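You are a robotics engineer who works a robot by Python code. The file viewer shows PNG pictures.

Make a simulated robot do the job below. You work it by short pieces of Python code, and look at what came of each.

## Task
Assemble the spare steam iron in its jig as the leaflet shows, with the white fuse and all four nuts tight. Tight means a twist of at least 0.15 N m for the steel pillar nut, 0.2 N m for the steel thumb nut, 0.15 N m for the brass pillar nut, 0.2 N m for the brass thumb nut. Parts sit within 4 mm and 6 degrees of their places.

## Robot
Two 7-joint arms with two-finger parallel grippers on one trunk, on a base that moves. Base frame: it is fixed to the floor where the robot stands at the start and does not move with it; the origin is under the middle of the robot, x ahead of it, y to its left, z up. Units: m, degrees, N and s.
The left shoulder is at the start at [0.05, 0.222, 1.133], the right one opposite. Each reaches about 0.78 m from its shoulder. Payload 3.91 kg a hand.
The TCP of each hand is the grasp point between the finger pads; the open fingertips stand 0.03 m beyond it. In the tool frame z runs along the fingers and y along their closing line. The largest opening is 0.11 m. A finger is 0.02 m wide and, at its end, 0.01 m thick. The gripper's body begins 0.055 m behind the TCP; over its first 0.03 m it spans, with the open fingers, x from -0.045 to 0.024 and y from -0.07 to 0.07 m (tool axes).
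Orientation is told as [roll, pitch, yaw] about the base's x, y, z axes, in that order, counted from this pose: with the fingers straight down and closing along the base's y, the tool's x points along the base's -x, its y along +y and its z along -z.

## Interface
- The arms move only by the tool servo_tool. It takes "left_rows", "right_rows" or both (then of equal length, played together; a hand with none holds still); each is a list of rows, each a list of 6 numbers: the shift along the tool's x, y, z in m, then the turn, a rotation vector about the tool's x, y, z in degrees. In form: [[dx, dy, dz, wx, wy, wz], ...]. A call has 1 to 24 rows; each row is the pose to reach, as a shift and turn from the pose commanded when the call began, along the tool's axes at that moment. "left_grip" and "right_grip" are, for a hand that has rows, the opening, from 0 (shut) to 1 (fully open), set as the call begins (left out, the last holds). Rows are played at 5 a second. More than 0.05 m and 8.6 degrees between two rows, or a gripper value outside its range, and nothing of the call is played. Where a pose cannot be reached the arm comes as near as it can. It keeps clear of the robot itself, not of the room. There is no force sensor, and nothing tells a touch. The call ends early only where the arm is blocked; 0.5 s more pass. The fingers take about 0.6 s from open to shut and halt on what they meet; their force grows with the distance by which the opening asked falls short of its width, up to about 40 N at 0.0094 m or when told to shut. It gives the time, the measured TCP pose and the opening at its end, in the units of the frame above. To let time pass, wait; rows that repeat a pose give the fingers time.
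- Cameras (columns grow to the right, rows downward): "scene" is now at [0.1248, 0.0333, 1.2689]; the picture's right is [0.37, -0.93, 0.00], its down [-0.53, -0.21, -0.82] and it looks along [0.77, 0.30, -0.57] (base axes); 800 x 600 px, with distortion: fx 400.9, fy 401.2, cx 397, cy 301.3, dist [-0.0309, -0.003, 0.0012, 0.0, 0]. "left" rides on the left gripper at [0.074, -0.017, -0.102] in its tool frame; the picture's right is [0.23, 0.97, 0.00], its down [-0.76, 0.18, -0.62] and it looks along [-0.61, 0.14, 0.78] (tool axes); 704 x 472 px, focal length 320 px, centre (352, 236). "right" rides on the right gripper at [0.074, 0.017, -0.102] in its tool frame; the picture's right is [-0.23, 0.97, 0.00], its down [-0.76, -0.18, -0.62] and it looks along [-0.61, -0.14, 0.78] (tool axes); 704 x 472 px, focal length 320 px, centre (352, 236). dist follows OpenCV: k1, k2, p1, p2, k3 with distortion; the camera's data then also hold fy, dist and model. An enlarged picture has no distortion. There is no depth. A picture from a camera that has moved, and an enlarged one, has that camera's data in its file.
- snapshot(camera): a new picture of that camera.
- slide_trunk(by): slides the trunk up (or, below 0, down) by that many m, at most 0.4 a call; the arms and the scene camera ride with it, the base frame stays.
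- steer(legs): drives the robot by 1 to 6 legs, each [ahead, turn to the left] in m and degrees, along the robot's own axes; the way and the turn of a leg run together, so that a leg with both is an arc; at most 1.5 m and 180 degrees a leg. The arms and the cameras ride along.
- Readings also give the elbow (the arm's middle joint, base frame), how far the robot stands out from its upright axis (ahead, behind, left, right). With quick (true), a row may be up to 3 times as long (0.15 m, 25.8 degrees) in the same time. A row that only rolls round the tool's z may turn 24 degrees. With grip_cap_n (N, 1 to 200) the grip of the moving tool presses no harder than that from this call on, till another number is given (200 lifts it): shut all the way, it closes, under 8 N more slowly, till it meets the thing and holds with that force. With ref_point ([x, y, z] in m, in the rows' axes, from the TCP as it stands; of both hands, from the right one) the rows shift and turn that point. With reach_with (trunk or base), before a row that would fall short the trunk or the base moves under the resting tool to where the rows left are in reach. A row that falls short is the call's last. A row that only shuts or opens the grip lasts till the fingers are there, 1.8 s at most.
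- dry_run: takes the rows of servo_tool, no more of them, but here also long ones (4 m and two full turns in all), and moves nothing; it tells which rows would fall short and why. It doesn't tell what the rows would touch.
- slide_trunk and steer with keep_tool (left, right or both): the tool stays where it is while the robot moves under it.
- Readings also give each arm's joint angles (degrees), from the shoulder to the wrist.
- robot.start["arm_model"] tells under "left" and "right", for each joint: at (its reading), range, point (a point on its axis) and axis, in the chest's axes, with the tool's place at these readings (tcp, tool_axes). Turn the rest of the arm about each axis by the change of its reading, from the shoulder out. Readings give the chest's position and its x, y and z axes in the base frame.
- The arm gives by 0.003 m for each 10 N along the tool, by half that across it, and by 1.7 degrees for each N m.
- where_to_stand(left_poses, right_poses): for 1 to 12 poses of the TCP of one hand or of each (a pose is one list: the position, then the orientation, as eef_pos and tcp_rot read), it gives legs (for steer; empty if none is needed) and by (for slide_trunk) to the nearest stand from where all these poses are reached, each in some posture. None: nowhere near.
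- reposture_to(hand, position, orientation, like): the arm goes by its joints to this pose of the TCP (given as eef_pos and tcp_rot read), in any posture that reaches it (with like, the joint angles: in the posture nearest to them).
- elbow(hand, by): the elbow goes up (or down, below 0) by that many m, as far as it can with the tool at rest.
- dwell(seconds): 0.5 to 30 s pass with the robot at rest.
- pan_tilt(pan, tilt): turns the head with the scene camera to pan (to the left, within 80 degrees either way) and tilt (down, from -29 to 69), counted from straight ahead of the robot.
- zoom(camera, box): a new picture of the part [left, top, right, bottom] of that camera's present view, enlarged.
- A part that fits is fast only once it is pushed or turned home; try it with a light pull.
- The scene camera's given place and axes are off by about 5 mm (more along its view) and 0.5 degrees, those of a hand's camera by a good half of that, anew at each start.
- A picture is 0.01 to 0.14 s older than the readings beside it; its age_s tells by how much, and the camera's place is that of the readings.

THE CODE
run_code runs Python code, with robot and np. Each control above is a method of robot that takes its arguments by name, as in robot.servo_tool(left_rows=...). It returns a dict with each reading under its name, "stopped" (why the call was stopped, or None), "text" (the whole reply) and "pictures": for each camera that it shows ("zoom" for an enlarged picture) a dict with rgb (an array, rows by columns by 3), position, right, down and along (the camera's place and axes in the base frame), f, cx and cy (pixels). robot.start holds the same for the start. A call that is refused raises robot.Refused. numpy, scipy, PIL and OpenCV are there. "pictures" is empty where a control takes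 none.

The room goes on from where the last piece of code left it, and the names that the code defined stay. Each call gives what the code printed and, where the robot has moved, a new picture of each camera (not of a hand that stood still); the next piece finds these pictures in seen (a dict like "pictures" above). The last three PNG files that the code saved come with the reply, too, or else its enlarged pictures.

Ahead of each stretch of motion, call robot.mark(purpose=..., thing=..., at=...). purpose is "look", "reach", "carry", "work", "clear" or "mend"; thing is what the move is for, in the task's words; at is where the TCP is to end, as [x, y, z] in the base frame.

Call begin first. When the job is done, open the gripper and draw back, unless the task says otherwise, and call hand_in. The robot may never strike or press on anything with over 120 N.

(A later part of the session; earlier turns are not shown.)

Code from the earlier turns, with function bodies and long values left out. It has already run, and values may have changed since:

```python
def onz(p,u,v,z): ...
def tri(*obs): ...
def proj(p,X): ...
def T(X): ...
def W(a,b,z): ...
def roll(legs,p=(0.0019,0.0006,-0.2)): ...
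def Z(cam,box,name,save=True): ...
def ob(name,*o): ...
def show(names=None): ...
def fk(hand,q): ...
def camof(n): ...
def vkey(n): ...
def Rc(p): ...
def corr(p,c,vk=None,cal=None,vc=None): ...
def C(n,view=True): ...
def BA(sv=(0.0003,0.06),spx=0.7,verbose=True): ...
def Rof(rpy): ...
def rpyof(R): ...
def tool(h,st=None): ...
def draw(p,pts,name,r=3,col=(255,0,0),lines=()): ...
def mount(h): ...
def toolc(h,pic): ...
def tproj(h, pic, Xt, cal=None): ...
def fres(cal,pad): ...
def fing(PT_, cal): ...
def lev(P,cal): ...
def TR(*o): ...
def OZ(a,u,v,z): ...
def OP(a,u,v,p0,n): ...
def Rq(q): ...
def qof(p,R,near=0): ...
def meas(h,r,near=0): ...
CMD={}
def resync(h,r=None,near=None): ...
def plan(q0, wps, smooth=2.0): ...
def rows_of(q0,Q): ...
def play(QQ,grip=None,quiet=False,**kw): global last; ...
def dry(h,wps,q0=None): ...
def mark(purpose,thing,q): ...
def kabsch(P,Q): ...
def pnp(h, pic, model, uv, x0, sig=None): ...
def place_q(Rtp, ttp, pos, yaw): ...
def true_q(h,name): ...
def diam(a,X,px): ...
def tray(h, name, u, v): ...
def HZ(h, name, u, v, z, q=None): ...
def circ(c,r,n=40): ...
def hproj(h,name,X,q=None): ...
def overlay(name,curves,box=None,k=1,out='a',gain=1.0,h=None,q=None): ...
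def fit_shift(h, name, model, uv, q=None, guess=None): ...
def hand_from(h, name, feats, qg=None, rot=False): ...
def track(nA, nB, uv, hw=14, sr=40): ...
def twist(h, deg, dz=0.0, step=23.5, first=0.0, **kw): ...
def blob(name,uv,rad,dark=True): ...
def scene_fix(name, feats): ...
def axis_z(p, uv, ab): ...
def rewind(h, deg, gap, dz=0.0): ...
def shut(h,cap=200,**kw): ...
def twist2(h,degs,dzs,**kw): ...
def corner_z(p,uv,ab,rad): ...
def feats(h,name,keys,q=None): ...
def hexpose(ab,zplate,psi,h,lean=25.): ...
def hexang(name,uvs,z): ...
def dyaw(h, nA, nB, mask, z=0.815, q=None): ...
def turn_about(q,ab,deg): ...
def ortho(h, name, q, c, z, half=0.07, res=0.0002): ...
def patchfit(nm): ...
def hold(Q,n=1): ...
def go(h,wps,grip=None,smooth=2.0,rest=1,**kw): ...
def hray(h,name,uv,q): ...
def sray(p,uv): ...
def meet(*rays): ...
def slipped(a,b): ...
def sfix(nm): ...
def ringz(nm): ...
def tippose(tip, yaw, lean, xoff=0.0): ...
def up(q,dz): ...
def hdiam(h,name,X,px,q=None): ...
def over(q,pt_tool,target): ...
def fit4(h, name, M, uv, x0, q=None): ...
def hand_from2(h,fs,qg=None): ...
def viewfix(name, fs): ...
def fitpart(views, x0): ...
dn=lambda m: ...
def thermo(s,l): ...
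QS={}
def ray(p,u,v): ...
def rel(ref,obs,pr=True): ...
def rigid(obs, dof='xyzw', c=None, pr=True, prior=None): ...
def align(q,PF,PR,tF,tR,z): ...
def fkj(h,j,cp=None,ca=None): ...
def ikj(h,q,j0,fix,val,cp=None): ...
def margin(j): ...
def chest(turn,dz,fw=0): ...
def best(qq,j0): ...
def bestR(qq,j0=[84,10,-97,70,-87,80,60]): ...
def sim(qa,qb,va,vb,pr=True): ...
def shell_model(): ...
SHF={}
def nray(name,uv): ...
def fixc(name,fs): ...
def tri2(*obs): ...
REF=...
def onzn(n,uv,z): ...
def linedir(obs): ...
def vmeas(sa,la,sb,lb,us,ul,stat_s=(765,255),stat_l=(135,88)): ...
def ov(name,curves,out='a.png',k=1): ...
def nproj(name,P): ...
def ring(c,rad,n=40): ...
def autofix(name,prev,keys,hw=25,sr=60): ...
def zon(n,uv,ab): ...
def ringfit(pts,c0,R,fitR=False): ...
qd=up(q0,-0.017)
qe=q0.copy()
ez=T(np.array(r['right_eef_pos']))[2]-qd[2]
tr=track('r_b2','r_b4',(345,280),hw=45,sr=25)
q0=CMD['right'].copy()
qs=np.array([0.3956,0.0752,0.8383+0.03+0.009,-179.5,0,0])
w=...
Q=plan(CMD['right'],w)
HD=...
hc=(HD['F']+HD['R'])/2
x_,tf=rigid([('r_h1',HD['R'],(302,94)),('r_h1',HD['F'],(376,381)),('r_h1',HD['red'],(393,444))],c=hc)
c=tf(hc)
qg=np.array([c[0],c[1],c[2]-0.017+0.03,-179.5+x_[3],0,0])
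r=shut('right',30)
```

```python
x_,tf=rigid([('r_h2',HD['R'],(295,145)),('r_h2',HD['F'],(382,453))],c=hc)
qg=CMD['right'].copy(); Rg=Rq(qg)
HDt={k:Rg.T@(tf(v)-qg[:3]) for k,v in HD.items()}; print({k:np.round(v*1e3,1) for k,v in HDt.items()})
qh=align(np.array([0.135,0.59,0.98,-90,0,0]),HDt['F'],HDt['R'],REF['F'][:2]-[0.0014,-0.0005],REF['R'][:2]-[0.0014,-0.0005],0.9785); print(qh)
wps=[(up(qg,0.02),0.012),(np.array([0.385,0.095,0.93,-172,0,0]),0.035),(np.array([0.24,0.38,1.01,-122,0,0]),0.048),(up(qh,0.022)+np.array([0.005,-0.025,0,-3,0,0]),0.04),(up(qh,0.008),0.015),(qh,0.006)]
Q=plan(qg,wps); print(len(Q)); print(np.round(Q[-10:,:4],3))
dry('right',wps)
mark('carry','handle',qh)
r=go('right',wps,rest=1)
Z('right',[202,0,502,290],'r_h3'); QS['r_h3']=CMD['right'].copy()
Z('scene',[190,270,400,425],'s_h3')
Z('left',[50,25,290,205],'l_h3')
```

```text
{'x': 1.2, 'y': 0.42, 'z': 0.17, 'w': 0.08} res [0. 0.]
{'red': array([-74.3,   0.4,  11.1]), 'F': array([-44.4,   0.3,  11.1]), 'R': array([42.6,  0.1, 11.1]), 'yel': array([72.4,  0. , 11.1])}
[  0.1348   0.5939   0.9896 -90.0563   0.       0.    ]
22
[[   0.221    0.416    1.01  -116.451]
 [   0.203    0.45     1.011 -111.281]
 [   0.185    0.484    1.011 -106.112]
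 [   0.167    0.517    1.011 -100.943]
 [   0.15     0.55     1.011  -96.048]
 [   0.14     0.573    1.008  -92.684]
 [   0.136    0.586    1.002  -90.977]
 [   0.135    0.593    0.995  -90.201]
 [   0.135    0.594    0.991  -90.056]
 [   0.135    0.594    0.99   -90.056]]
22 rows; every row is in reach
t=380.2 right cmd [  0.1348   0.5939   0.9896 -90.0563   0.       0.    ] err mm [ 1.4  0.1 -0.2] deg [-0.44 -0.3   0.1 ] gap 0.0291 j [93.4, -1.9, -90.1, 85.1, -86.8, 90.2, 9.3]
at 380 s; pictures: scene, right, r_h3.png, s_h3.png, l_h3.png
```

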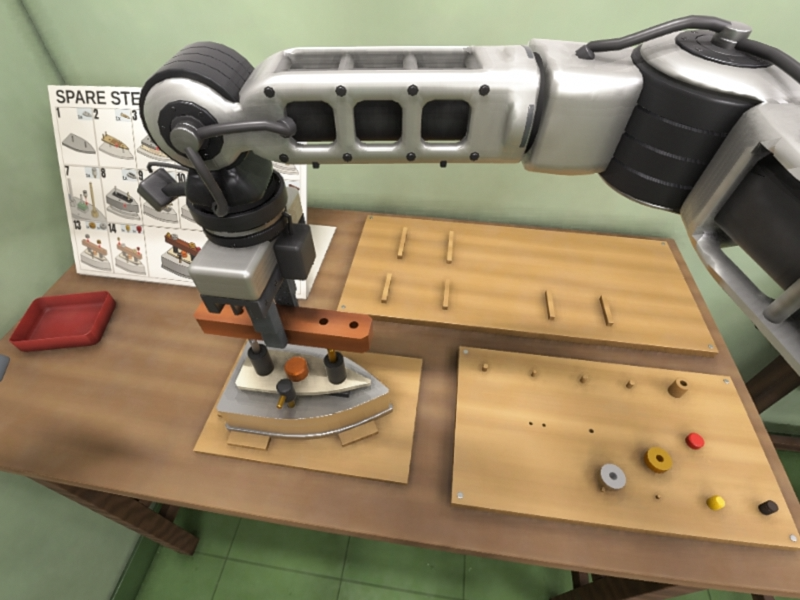

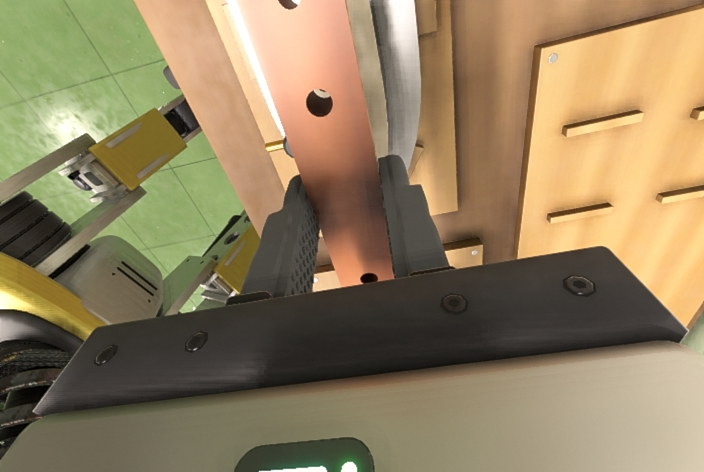

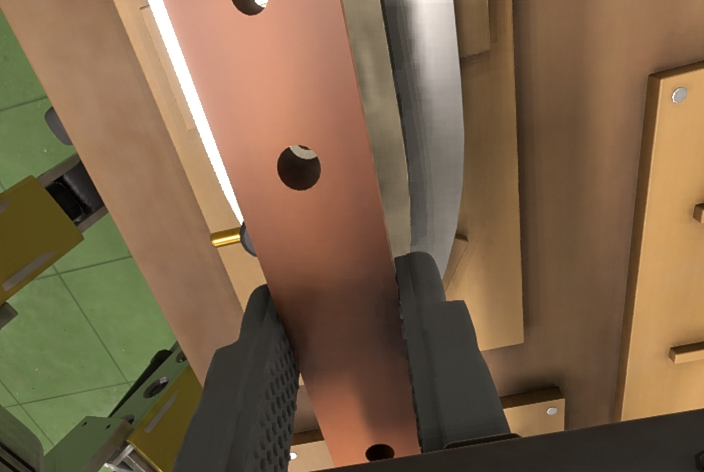

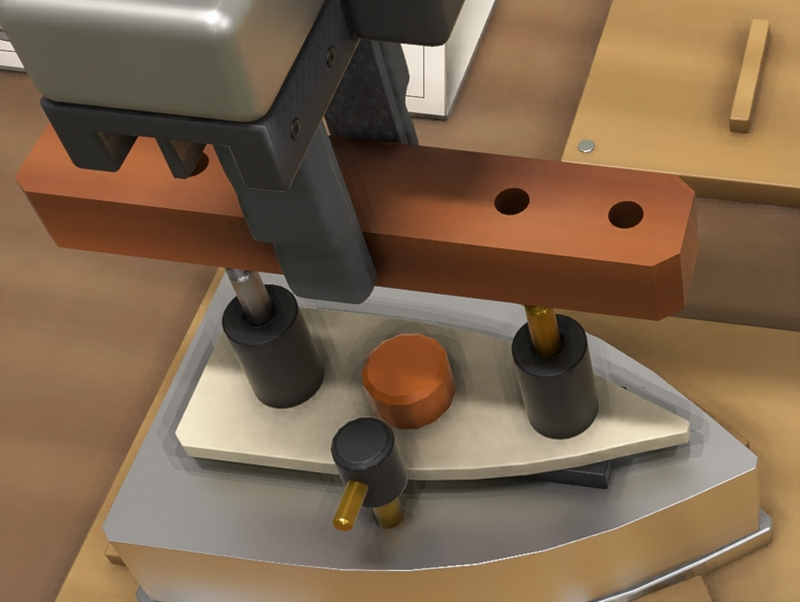

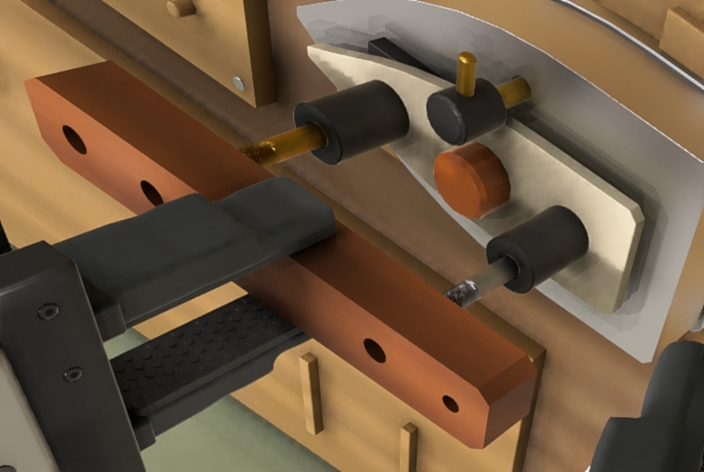

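```python
fixc('s_h1',[('R',(91,76)),('F',(468,118))]); fixc('l_h1',[('R',(401,426)),('F',(115,227))])
def refix(name,ref,cam,box,uvs,z,hw=22):
    # take the reference box again, track static patches and carry the fix over to name
    tmp=name[0]+'_tmp'; Z(cam,box,tmp,save=False); fs=[]
    for uv in uvs:
        u1,c_=track(ref,tmp,uv,hw=hw,sr=25)
        if c_>0.8: fs.append((onzn(ref,uv,z),u1))
    fixc(tmp,fs); SHF[name]=SHF[tmp]
refix('s_h3','s_h1','scene',[230,320,400,440],[(236,425),(258,325),(30,330),(655,315),(560,365)],0.885)
refix('l_h3','l_h1','left',[100,25,280,155],[(437,82),(403,168),(222,72),(675,295),(632,425)],0.885)
q=CMD['right']; HW={k:q[:3]+Rq(q)@v for k,v in HDt.items()}
obs=[('s_h3',HW['F'],(512,201)),('s_h3',HW['red'],(626,214)),('l_h3',HW['red'],(75,139)),('l_h3',HW['F'],(151,193)),('l_h3',HW['R'],(374,350)),('l_h3',HW['yel'],(450,403))]
for dof in ('xyzw','xyzwu'):
    x_,tf=rigid(obs,c=q[:3],dof=dof)
    print('F',np.round((tf(HW['F'])-REF['F'])*1e3,1),'R',np.round((tf(HW['R'])-REF['R'])*1e3,1))
print(nproj('s_h3',tf(HW['R'])))
```

```text
s_h1 shift [1.2 0.2 0.4] res [0.09, 0.07]
l_h1 shift [-0.8  1.7 -0.2] res [0.24, 0.21]
s_tmp shift [1.  0.3 0.4] res [0.07, 0.06, 0.17, 0.06]
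l_tmp shift [-0.6  1.7 -0.6] res [0.03, 0.06, 0.17, 0.12]
{'x': 1.48, 'y': 0.32, 'z': -0.12, 'w': -0.53} res [0.36 0.42 0.55 0.39 0.19 0.08]
F [-0.3  0.9 31. ] R [ 0.5  0.7 31.4]
{'x': 1.37, 'y': 0.34, 'z': -0.04, 'w': -0.4, 'u': 0.15} res [0.36 0.43 0.48 0.41 0.09 0.17]
F [-0.3  1.  31. ] R [ 0.3  0.8 31.6]
[191.6215 164.4763]
at 380 s; pictures: 754_zoom.png, 755_zoom.png
```

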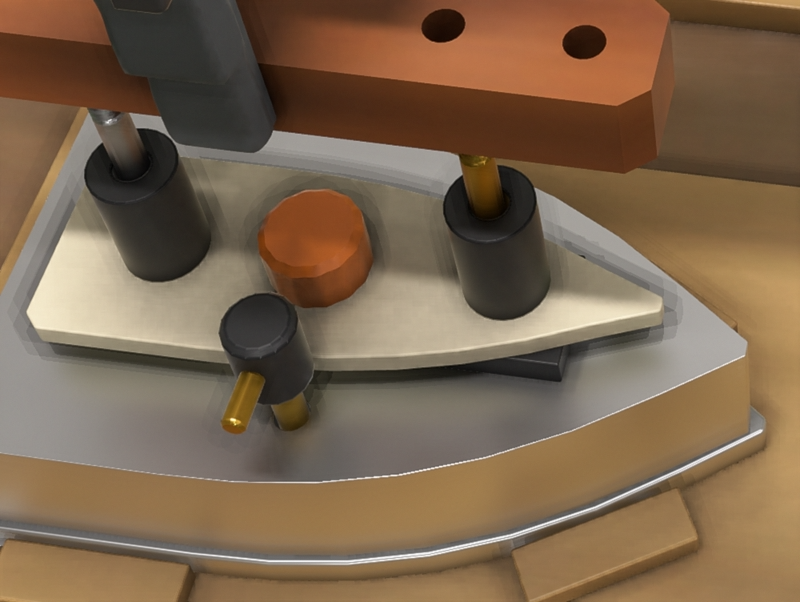

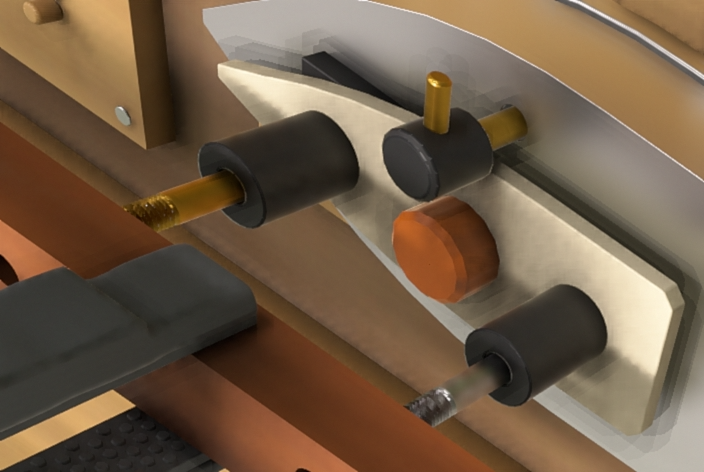

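```python
q0=CMD['right'].copy(); q0[1]-=0.0006; q0[3]+=0.45
qd=up(q0,-0.015)
mark('carry','handle',up(q0,-0.0425))
r=go('right',[(up(q0,-0.003),0.003),(qd,0.004)],rest=1,smooth=0.5)
Z('right',[202,0,502,290],'r_h4'); QS['r_h4']=CMD['right'].copy()
Z('left',[50,25,290,205],'l_h4')
u1=track('l_h3','l_h4',(374,350),hw=20,sr=50); u2=track('l_h3','l_h4',(75,139),hw=20,sr=50); SHF['l_h4']=SHF['l_h3']
print(u1,u2,zon('l_h3',(374,350),REF['R'][:2]),zon('l_h4',u1[0],REF['R'][:2]),zon('l_h3',(75,139),REF['F'][:2]-[0,0.03]),zon('l_h4',u2[0],REF['F'][:2]-[0,0.03]))
```

```text
t=381.6 right cmd [  0.1348   0.5933   0.9746 -89.6063   0.       0.    ] err mm [ 1.  -1.4 -0.2] deg [-0.29 -0.2   0.1 ] gap 0.0291 j [92.1, -1.7, -91.3, 85.5, -88.0, 88.9, 9.0]
(array([402.9691, 327.0058]), 0.991783857345581) (array([114.3509, 124.7651]), 0.976239025592804) (np.float64(0.9784977548408813), array([0.4, 0.6])) (np.float64(0.9643564924300937), array([-0.4, -0.6])) (np.float64(0.9772618168152832), array([0.1, 0.1])) (np.float64(0.9635652771161909), array([-0.4, -0.3]))
at 382 s; pictures: scene, right, r_h4.png, l_h4.png
```

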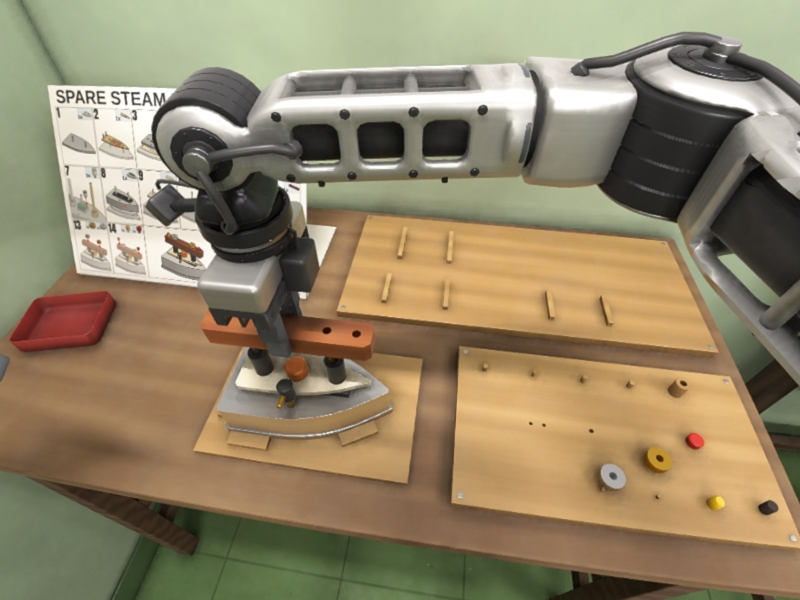

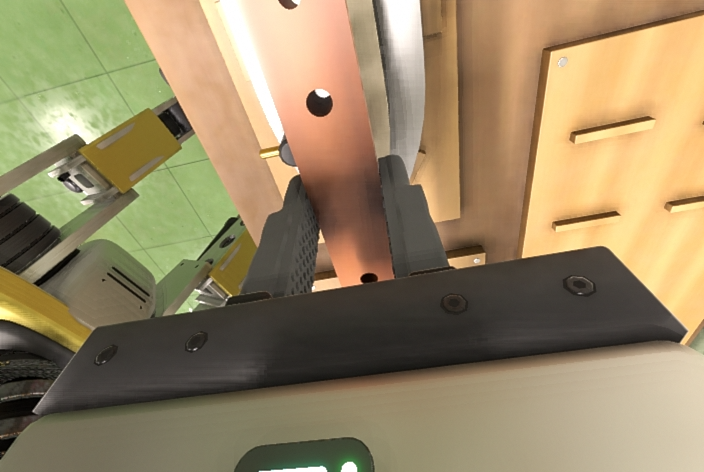

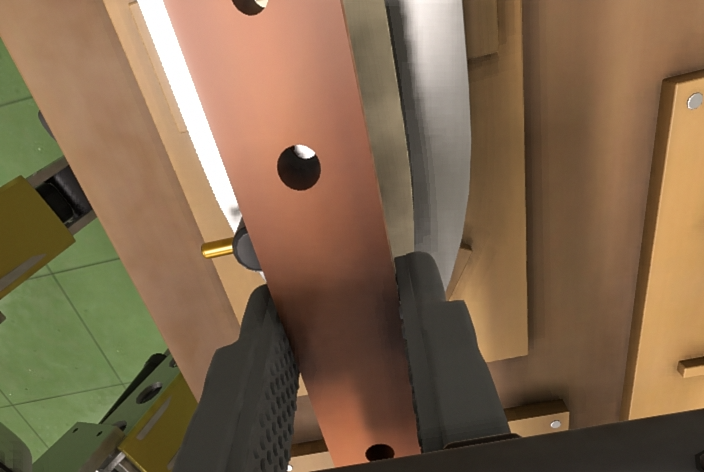

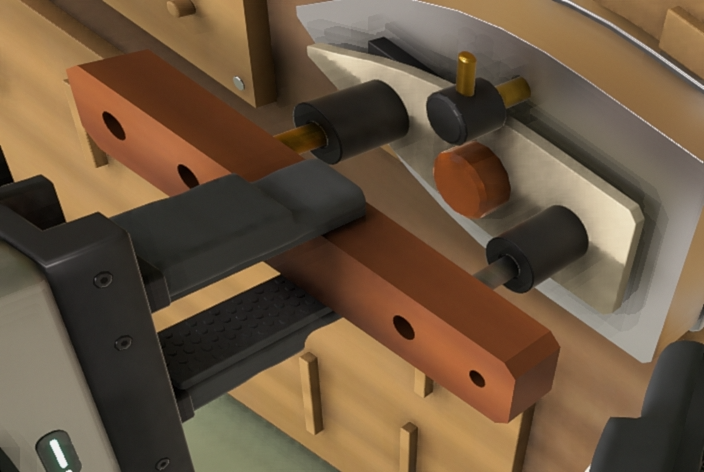

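```python
q0=CMD['right'].copy(); qd=up(q0,-0.0295)
mark('carry','handle',qd)
r=go('right',[(up(qd,0.008),0.008),(qd,0.004)],rest=1,smooth=1)
Z('left',[50,25,290,205],'l_h5'); SHF['l_h5']=SHF['l_h3']
Z('scene',[190,290,400,445],'s_h5'); SHF['s_h5']=SHF['s_h3']
Z('scene',[585,435,685,510],'s_n0')
```

```text
t=383.2 right cmd [  0.1348   0.5933   0.9451 -89.6063   0.       0.    ] err mm [ 0.7 -0.3  2.1] deg [-0.29 -0.2   0.2 ] gap 0.0291 j [89.4, -1.9, -93.8, 85.2, -90.4, 86.4, 8.9]
at 383 s; pictures: scene, right, l_h5.png, s_h5.png, s_n0.png
```

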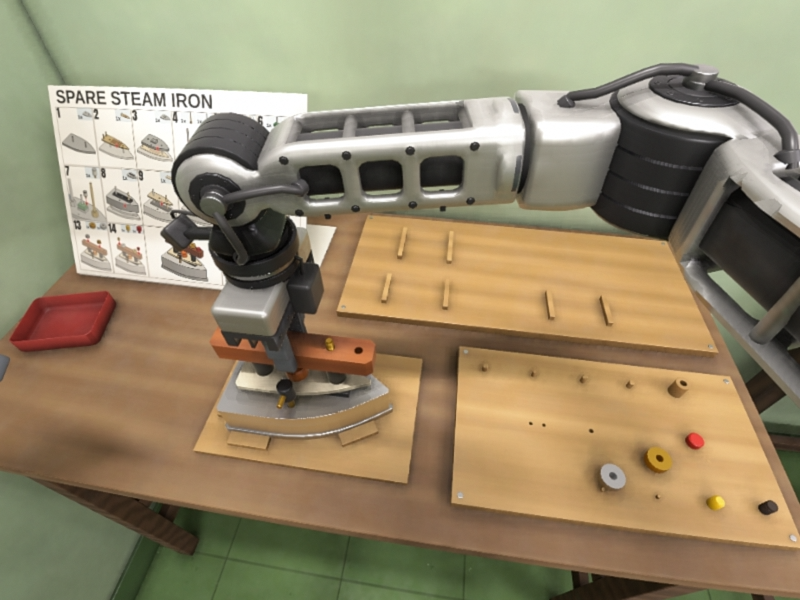

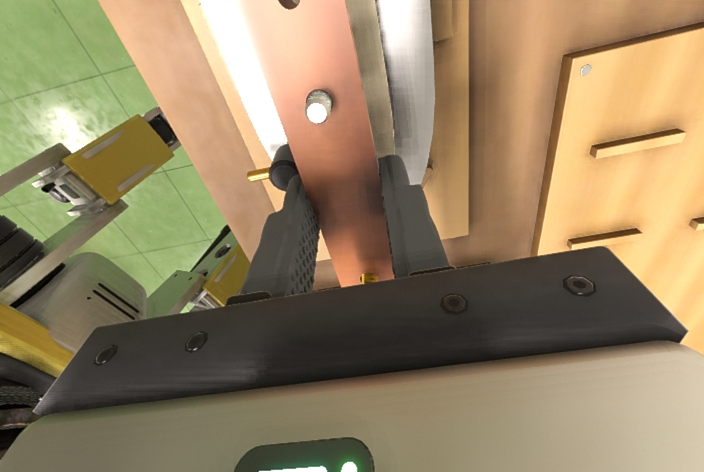

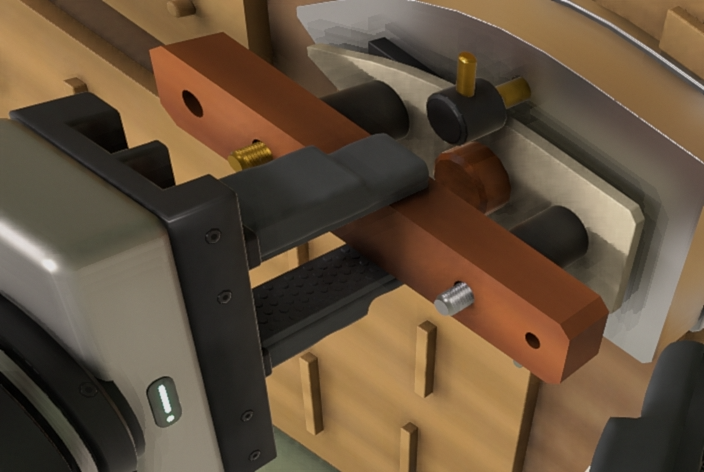

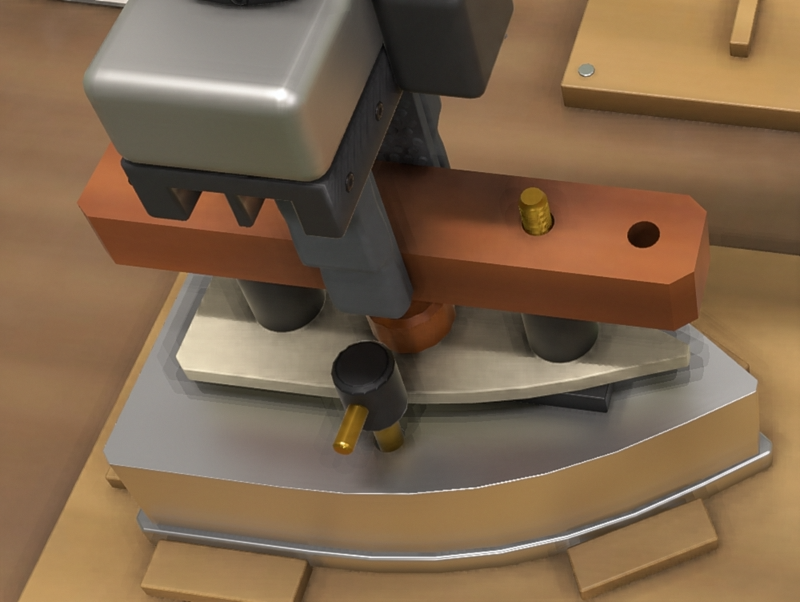

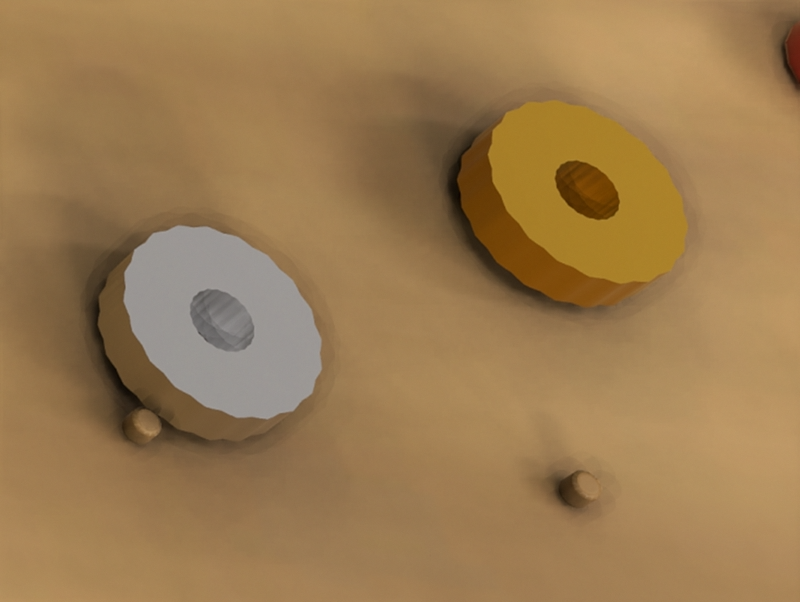

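```python
fixc('s_h5',[('F',(532,197))]); fixc('l_h5',[('F',(235,163)),('R',(442,305))])
print('red hole',tri2(('s_h5',(644,234)),('l_h5',(192,103))),'yel',zon('l_h5',(532,340),(0.1363,0.666)))
for nm,ut,ub,ub0 in [('steel',(222,320),(228,441),(250,419)),('brass',(588,190),(590,307),(620,283))]:
    for z in (0.824,0.826,0.828): print(nm,z,np.round(OZ('s_n0',*ut,z),4),np.round(OZ('s_n0',*ub0,z)-OZ('s_n0',*ub,0.8138),4))
print('peg',np.round(OZ('s_n0',143,423,0.82),4))
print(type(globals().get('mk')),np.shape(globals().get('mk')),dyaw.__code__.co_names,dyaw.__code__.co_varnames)
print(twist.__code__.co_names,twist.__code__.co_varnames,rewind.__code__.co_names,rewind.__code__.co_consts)
```

```text
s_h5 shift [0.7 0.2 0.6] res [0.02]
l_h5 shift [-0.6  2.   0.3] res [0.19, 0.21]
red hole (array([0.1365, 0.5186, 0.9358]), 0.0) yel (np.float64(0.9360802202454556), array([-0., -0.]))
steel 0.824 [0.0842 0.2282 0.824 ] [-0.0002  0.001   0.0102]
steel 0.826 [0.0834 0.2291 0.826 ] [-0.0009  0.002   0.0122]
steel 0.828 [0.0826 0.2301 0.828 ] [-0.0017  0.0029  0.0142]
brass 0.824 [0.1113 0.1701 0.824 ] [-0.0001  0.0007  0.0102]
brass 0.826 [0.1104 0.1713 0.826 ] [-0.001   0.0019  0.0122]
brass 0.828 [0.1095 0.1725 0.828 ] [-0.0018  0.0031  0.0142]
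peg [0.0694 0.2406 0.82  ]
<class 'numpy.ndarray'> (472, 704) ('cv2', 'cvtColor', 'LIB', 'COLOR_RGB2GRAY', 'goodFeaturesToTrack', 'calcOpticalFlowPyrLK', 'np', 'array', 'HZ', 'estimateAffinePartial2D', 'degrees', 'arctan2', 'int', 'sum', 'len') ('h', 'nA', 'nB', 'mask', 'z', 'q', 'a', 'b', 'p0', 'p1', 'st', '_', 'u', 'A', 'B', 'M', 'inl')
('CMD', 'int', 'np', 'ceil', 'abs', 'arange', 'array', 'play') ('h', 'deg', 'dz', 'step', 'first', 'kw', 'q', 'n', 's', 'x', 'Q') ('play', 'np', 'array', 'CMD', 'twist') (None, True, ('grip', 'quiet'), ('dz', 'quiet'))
at 383 s; pictures: none, as the robot has not moved
```

```python
q0=CMD['right'].copy()
qs=np.array([0.0846,0.2292,0.8236+0.03+0.009,-40,0,0])
w=[(up(q0,0.002),0.002),(up(q0,0.02),0.015),(np.array([0.1348,0.59,0.992,-89,0,0]),0.03),(np.array([0.135,0.50,1.0,-78,0,0]),0.045),(up(qs,0.05)+np.array([0.012,0.025,0,-3,0,0]),0.045),(qs,0.02)]
Q=plan(CMD['right'],w); print(len(Q),np.round(Q[:8,:4],3))
dry('right',w+[(up(qs,-0.017),0.01)])
```

```text
16 [[  0.135   0.593   0.946 -89.606]
 [  0.135   0.593   0.95  -89.606]
 [  0.135   0.593   0.964 -89.499]
 [  0.135   0.582   0.983 -88.148]
 [  0.135   0.552   0.995 -84.329]
 [  0.134   0.508   0.996 -78.868]
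 [  0.13    0.466   0.988 -73.129]
 [  0.123   0.424   0.973 -67.226]]
18 rows; every row is in reach
at 383 s; pictures: scene
```

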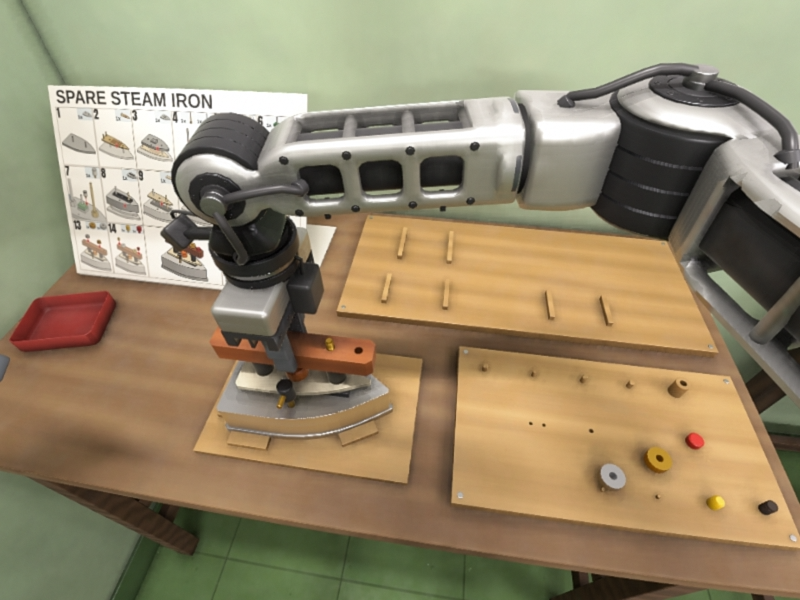

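```python
mark('reach','steel thumb nut',qs)
r=play({'right':hold(Q)},grip={'right':0.043},grip_cap_n=200)
Z('right',[252,100,452,270],'r_n1'); QS['r_n1']=CMD['right'].copy()
Z('scene',[205,310,385,445],'s_n1')
Z('left',[80,25,300,190],'l_n1')
```

```text
t=387.0 right cmd [  0.0846   0.2292   0.8626 -40.       0.       0.    ] err mm [ 0.8 -2.5  2. ] deg [-0.4  -0.13 -0.15] gap 0.0432 j [75.7, 75.2, -104.9, 140.5, -115.4, 75.0, -58.5]
at 387 s; pictures: scene, right, r_n1.png, s_n1.png, l_n1.png
```

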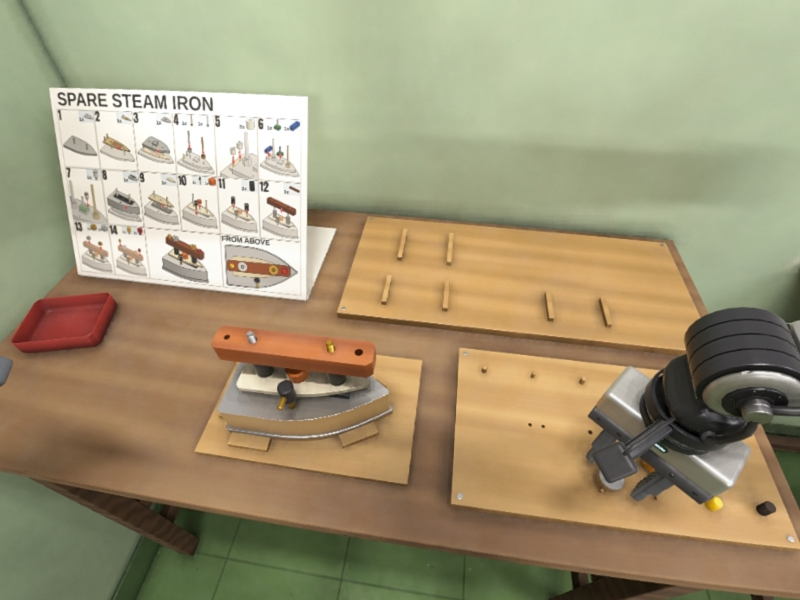

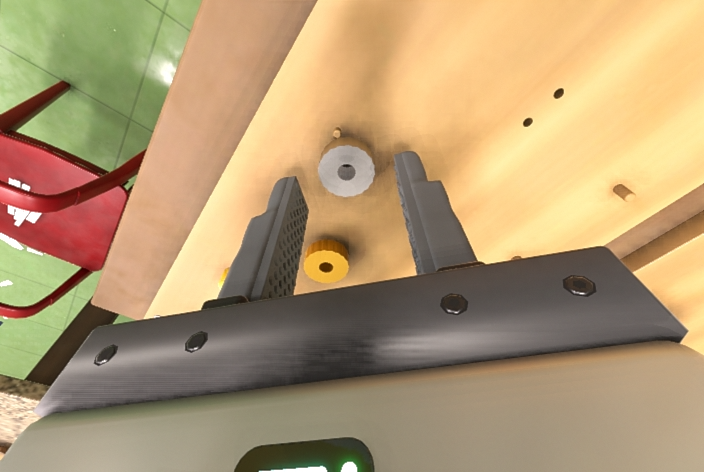

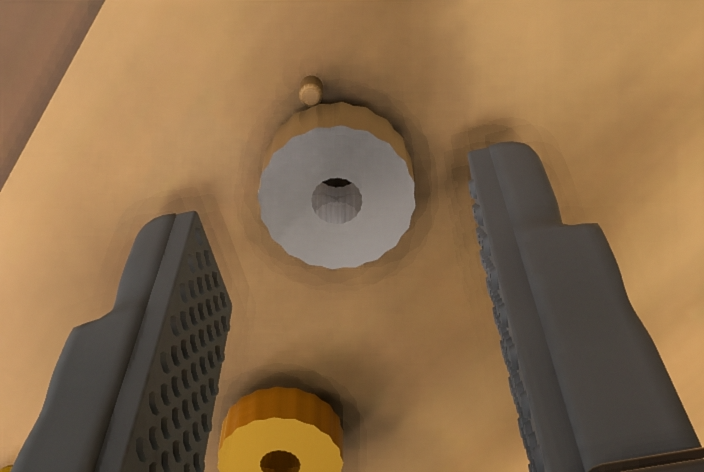

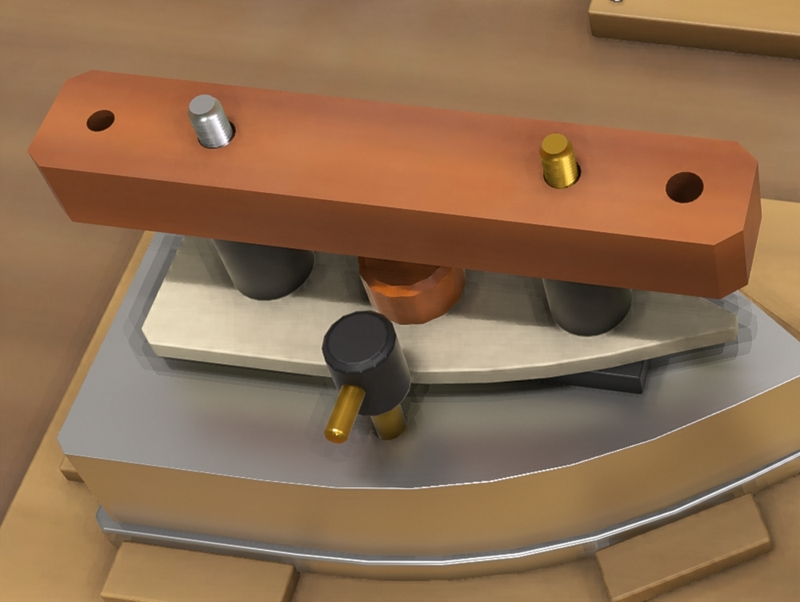

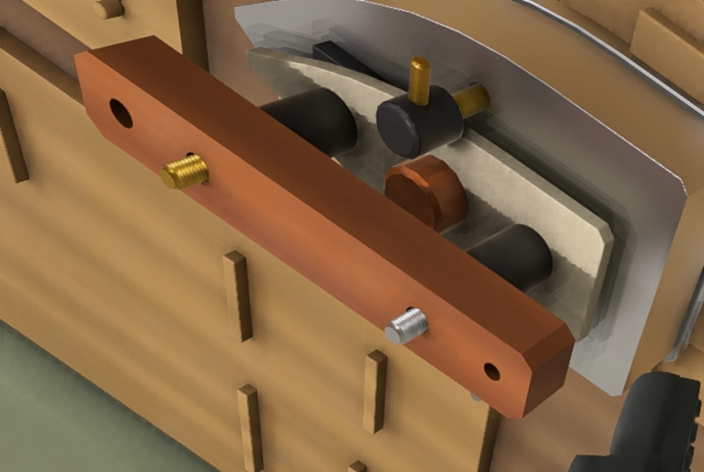

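```python
fixc('s_n1',[('R',(202,104)),('F',(555,144))]); fixc('l_n1',[('R',(392,333)),('F',(168,177))])
for k,us,ul in [('red',(684,187),(121,113)),('yel',(100,120),(492,371)),('hc1',(713,246),(101,54)),('hc2',(45,167),(529,373))]:
    X=tri2(('s_n1',us),('l_n1',ul)); REF[k]=X[0]; print(k,np.round(X[0],4),X[1])
Z('right',[0,0,704,472],'r_n1f',save=False); QS['r_n1f']=CMD['right'].copy()
Z('scene',[515,410,605,445],'s_th')
nS=OZ('s_n0',222,320,0.8236); nB_=OZ('s_n0',588,190,0.8236)
Z('right',[492,70,592,140],'r_n1h'); QS['r_n1h']=CMD['right'].copy()
print(np.round(HZ('right','r_n1',337,200,0.8236),4),nS,np.round(HZ('right','r_n1',280,462,0.8236),4),nB_)
```

```text
s_n1 shift [0.8 0.3 0.2] res [0.04, 0.04]
l_n1 shift [-1.   2.4  0.6] res [0.31, 0.29]
red [0.1365 0.5188 0.9358] 0.0001
yel [0.1365 0.6661 0.9354] 0.0003
hc1 [0.1235 0.5094 0.9318] 0.0001
hc2 [0.1266 0.6775 0.9319] 0.0032
[0.0828 0.23   0.8236] [0.0844 0.228  0.8236] [0.1102 0.172  0.8236] [0.1115 0.1699 0.8236]
at 387 s; pictures: s_th.png, r_n1h.png
```

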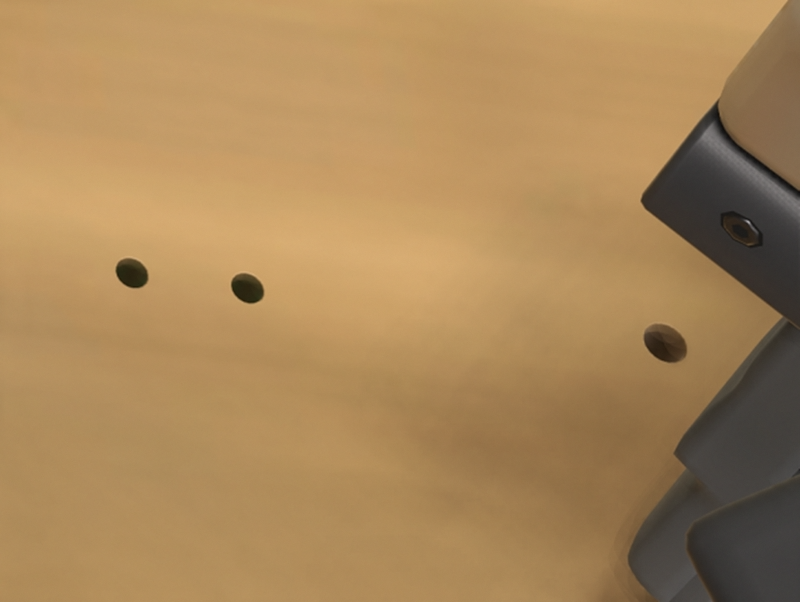

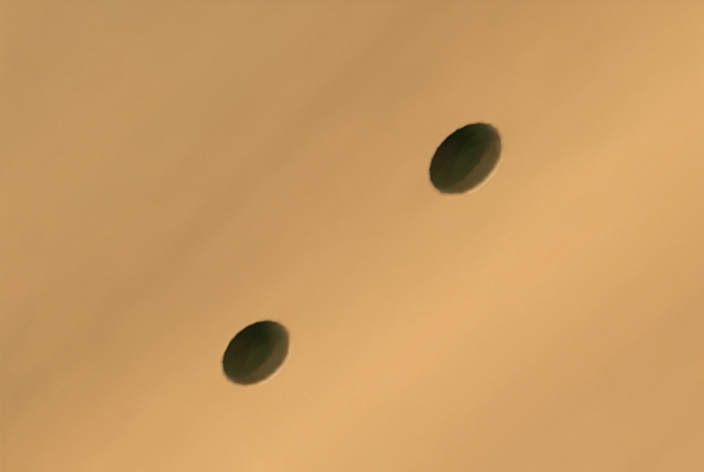

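```python
t1=OZ('s_th',131,273,0.8138); t2=OZ('s_th',247,288,0.8138)
x_,tf=rigid([('r_n1',nS,(337,200)),('r_n1',nB_,(280,462)),('r_n1h',t1,(465,158)),('r_n1h',t2,(256,352))],dof='xyz',c=nS)
x_,tf=rigid([('r_n1',nS,(337,200)),('r_n1',nB_,(280,462)),('r_n1h',t1,(465,158)),('r_n1h',t2,(256,352))],dof='xyzw',c=nS)
print(np.round(tf(nS),4))
```

```text
{'x': -1.14, 'y': 1.26, 'z': -1.54} res [0.08 0.59 0.34 0.25]
{'x': -1.04, 'y': 1.03, 'z': -1.52, 'w': 0.31} res [0.31 0.27 0.13 0.02]
[0.0833 0.229  0.8221]
at 387 s; pictures: none, as the robot has not moved
```

```python
qg=np.array([0.0835,0.2292,0.8450,-40,0,0])
mark('reach','steel thumb nut',qg)
r=go('right',[(qg,0.008)],grip=0.039,rest=1)
r=shut('right',20)
Z('right',[252,100,452,270],'r_n2'); QS['r_n2']=CMD['right'].copy()
Z('right',[492,70,612,170],'r_n2h'); QS['r_n2h']=CMD['right'].copy()
```

```text
t=388.4 right cmd [  0.0835   0.2292   0.845  -40.       0.       0.    ] err mm [0.9 0.6 0.2] deg [ 0.1  -0.21 -0.09] gap 0.0392 j [73.0, 73.7, -106.3, 138.6, -118.8, 72.8, -58.1]
t=389.4 right cmd [  0.0835   0.2292   0.845  -40.       0.       0.    ] err mm [ 0.9  0.5 -0.1] deg [ 0.1  -0.21 -0.09] gap 0.026 j [73.0, 73.7, -106.3, 138.6, -118.8, 72.8, -58.1]
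at 389 s; pictures: scene, right, r_n2.png, r_n2h.png
```

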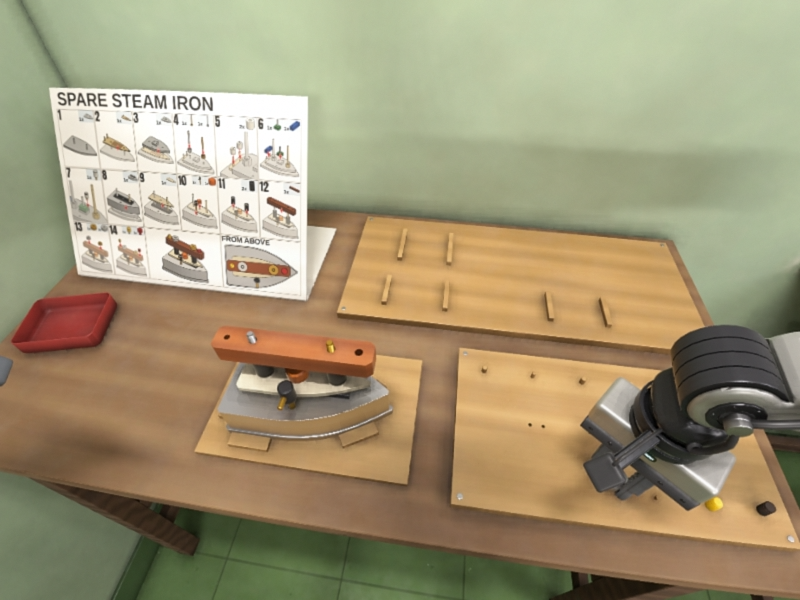

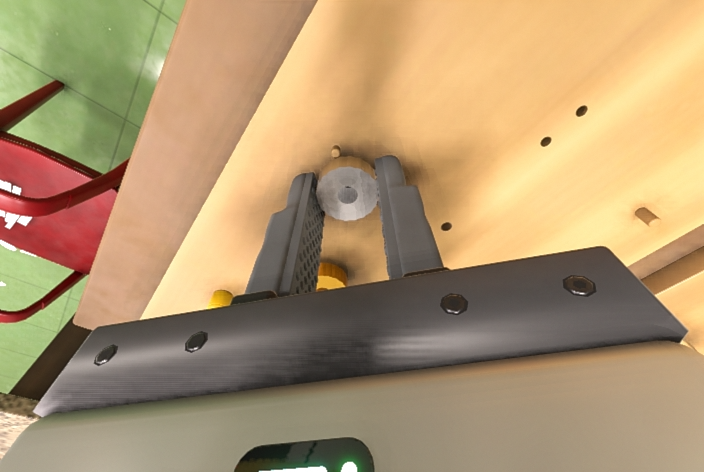

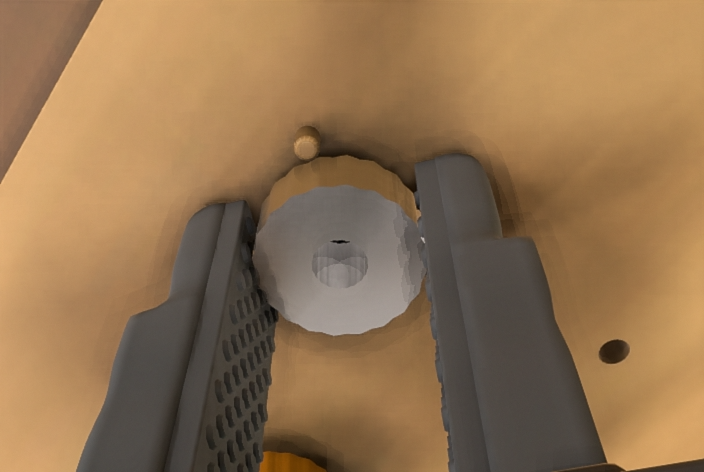

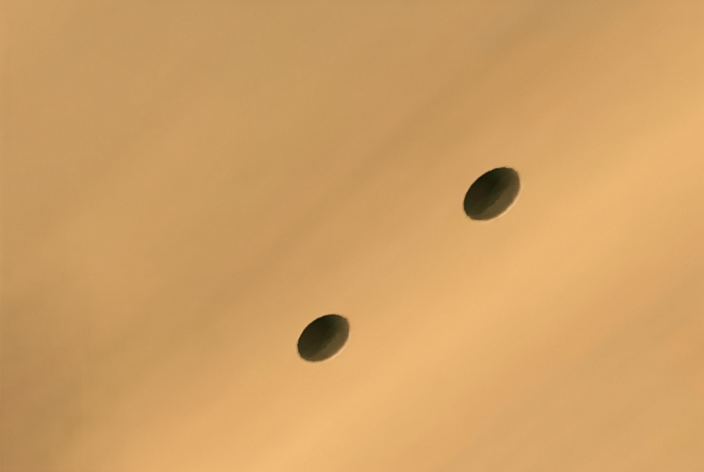

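```python
t3=OZ('s_th',665,343,0.8138)
fixc('r_n2',[(t3,(614,352)),(nS,(340,264))]); s1=SHF['r_n2']
x_,tf=rigid([('r_n2h',t1,(492,194)),('r_n2h',t2,(323,338))],dof='xy',c=nS)
SHF.pop('r_n2')
x_,tf=rigid([('r_n2',t3,(614,352)),('r_n2h',t1,(492,194)),('r_n2h',t2,(323,338)),('r_n2',OZ('s_n0',143,423,0.82),(306,146))],dof='xyz',c=nS)
qg=CMD['right'].copy(); nt=HZ('right','r_n2',340,264,0.8236+x_[2]*1e-3); NT=Rq(qg).T@(nt-qg[:3]); print(np.round(NT*1e3,2))
qh=np.array([0,0,0,80,0,0.]); qh[:3]=REF['R']+np.array([-0.0014,0.0005,0.0098+0.006])-Rq(qh)@NT; print(qh)
wps=[(up(qg,0.015),0.009),(up(qg,0.06)+np.array([0.01,0.02,0,10,0,0]),0.03),(np.array([0.125,0.44,0.995,35,0,0]),0.045),(np.array([qh[0],qh[1]-0.03,qh[2]+0.016,74,0,0]),0.04),(up(qh,0.006),0.02),(qh,0.006)]
Q=plan(qg,wps); print(len(Q),np.round(Q[-9:,:4],3))
dry('right',wps)
```

```text
r_n2 shift [0.3 0.3 1.3] res [0.18, 0.18]
{'x': -1.36, 'y': -0.08} res [0.04 0.04]
{'x': -1.08, 'y': -0.15, 'z': -0.2} res [0.09 0.11 0.18 0.37]
[-0.61 -0.46 21.6 ]
[ 0.1344  0.6361  0.9844 80.      0.      0.    ]
21 [[ 0.126  0.458  0.995 38.997]
 [ 0.128  0.491  0.997 47.043]
 [ 0.13   0.526  0.998 55.089]
 [ 0.132  0.56   0.999 63.135]
 [ 0.133  0.592  0.999 70.658]
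 [ 0.134  0.617  0.996 76.23 ]
 [ 0.134  0.631  0.99  79.074]
 [ 0.134  0.636  0.986 80.   ]
 [ 0.134  0.636  0.984 80.   ]]
21 rows; every row is in reach
at 389 s; pictures: scene
```

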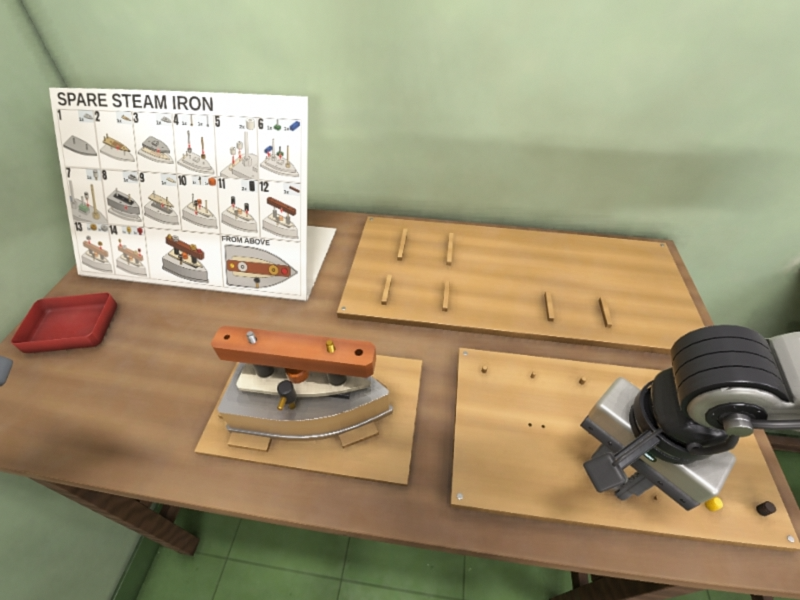

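```python
mark('carry','steel thumb nut',qh)
r=go('right',wps,rest=1)
Z('right',[202,0,502,290],'r_n3'); QS['r_n3']=CMD['right'].copy()
Z('scene',[205,310,385,445],'s_n3')
Z('left',[80,25,300,190],'l_n3')
```

```text
t=393.9 right cmd [ 0.1344  0.6361  0.9844 80.      0.      0.    ] err mm [ 1.9 -0.8 -0.5] deg [-0.   -0.12 -0.08] gap 0.026 j [90.7, -10.2, -88.8, 73.6, -89.7, 91.1, -164.2]
at 394 s; pictures: scene, right, r_n3.png, s_n3.png, l_n3.png
```

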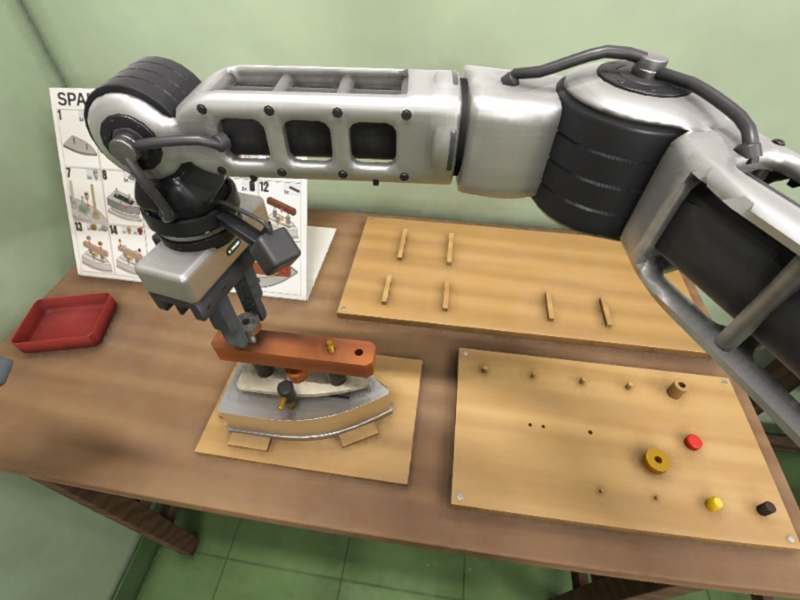

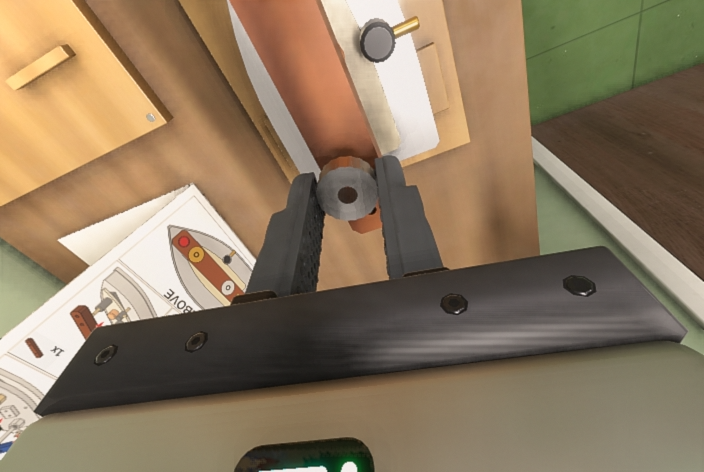

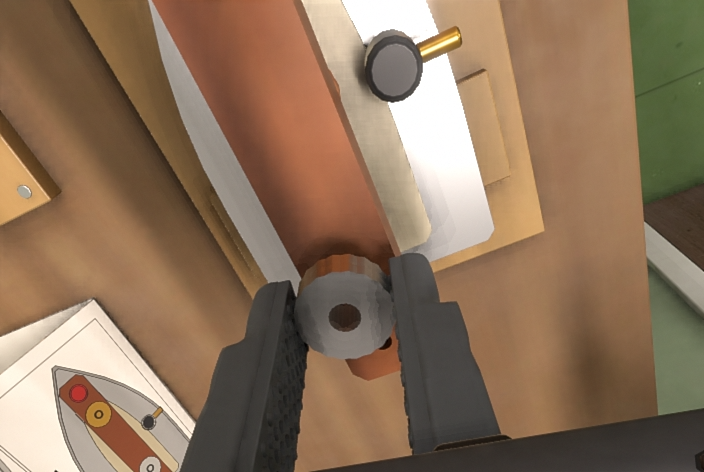

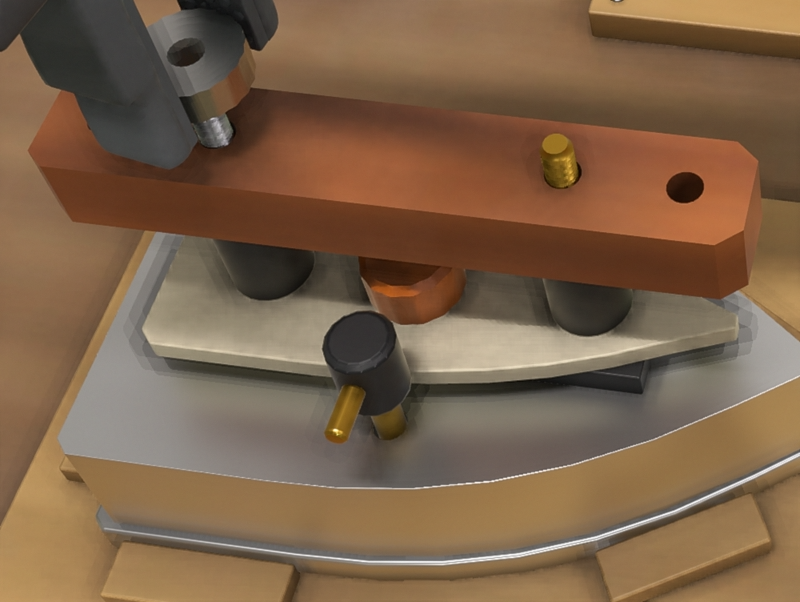

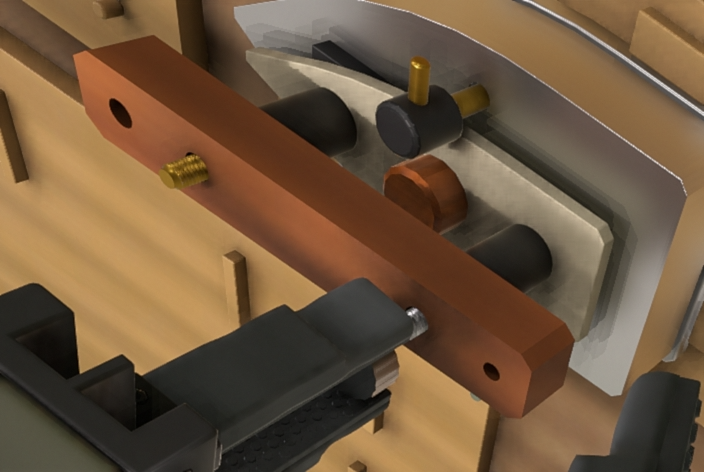

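```python
SHF['s_n3']=SHF['s_n1']; SHF['l_n3']=SHF['l_n1']
print(track('s_n1','s_n3',(555,150),hw=25,sr=10)[0]-(555,150))
REF['scr5']=onzn('s_h5',(587,70),0.8151); print(REF['scr5'])
fixc('r_n3',[('vt',(394,68)),('vs',(458,38)),('scr5',(25,191))])
X=tri2(('s_n3',(186,52)),('r_n3',(344,317))); print(np.round((X[0]-REF['R'])*1e3,2),X[1])
q=CMD['right']; print('by hand',np.round((q[:3]+SHF['r_n3']+Rq(q)@NT-REF['R'])*1e3,2))
for dz in (0.0155,0.0165,0.0175): print(np.round((onzn('s_n3',(186,52),REF['R'][2]+dz)-REF['R'])*1e3,2))
```

```text
[0.8577 0.0518]
[0.2952 0.5847 0.8151]
r_n3 shift [ 2.9 -0.1 -0.3] res [0.46, 0.22, 0.23]
[ 0.75 -1.61 19.23] 0.0002
by hand [ 1.49  0.43 15.53]
[ 3.56  0.88 15.5 ]
[ 2.82  0.28 16.5 ]
[ 2.08 -0.32 17.5 ]
at 394 s; pictures: none, as the robot has not moved
```

```python
Z('scene',[222,305,282,350],'s_n4'); SHF['s_n4']=SHF['s_n1']
Z('left',[185,115,260,170],'l_n4'); SHF['l_n4']=SHF['l_n1']
Z('right',[292,130,412,240],'r_n4'); QS['r_n4']=CMD['right'].copy()
```

```text
at 394 s; pictures: s_n4.png, l_n4.png, r_n4.png
```

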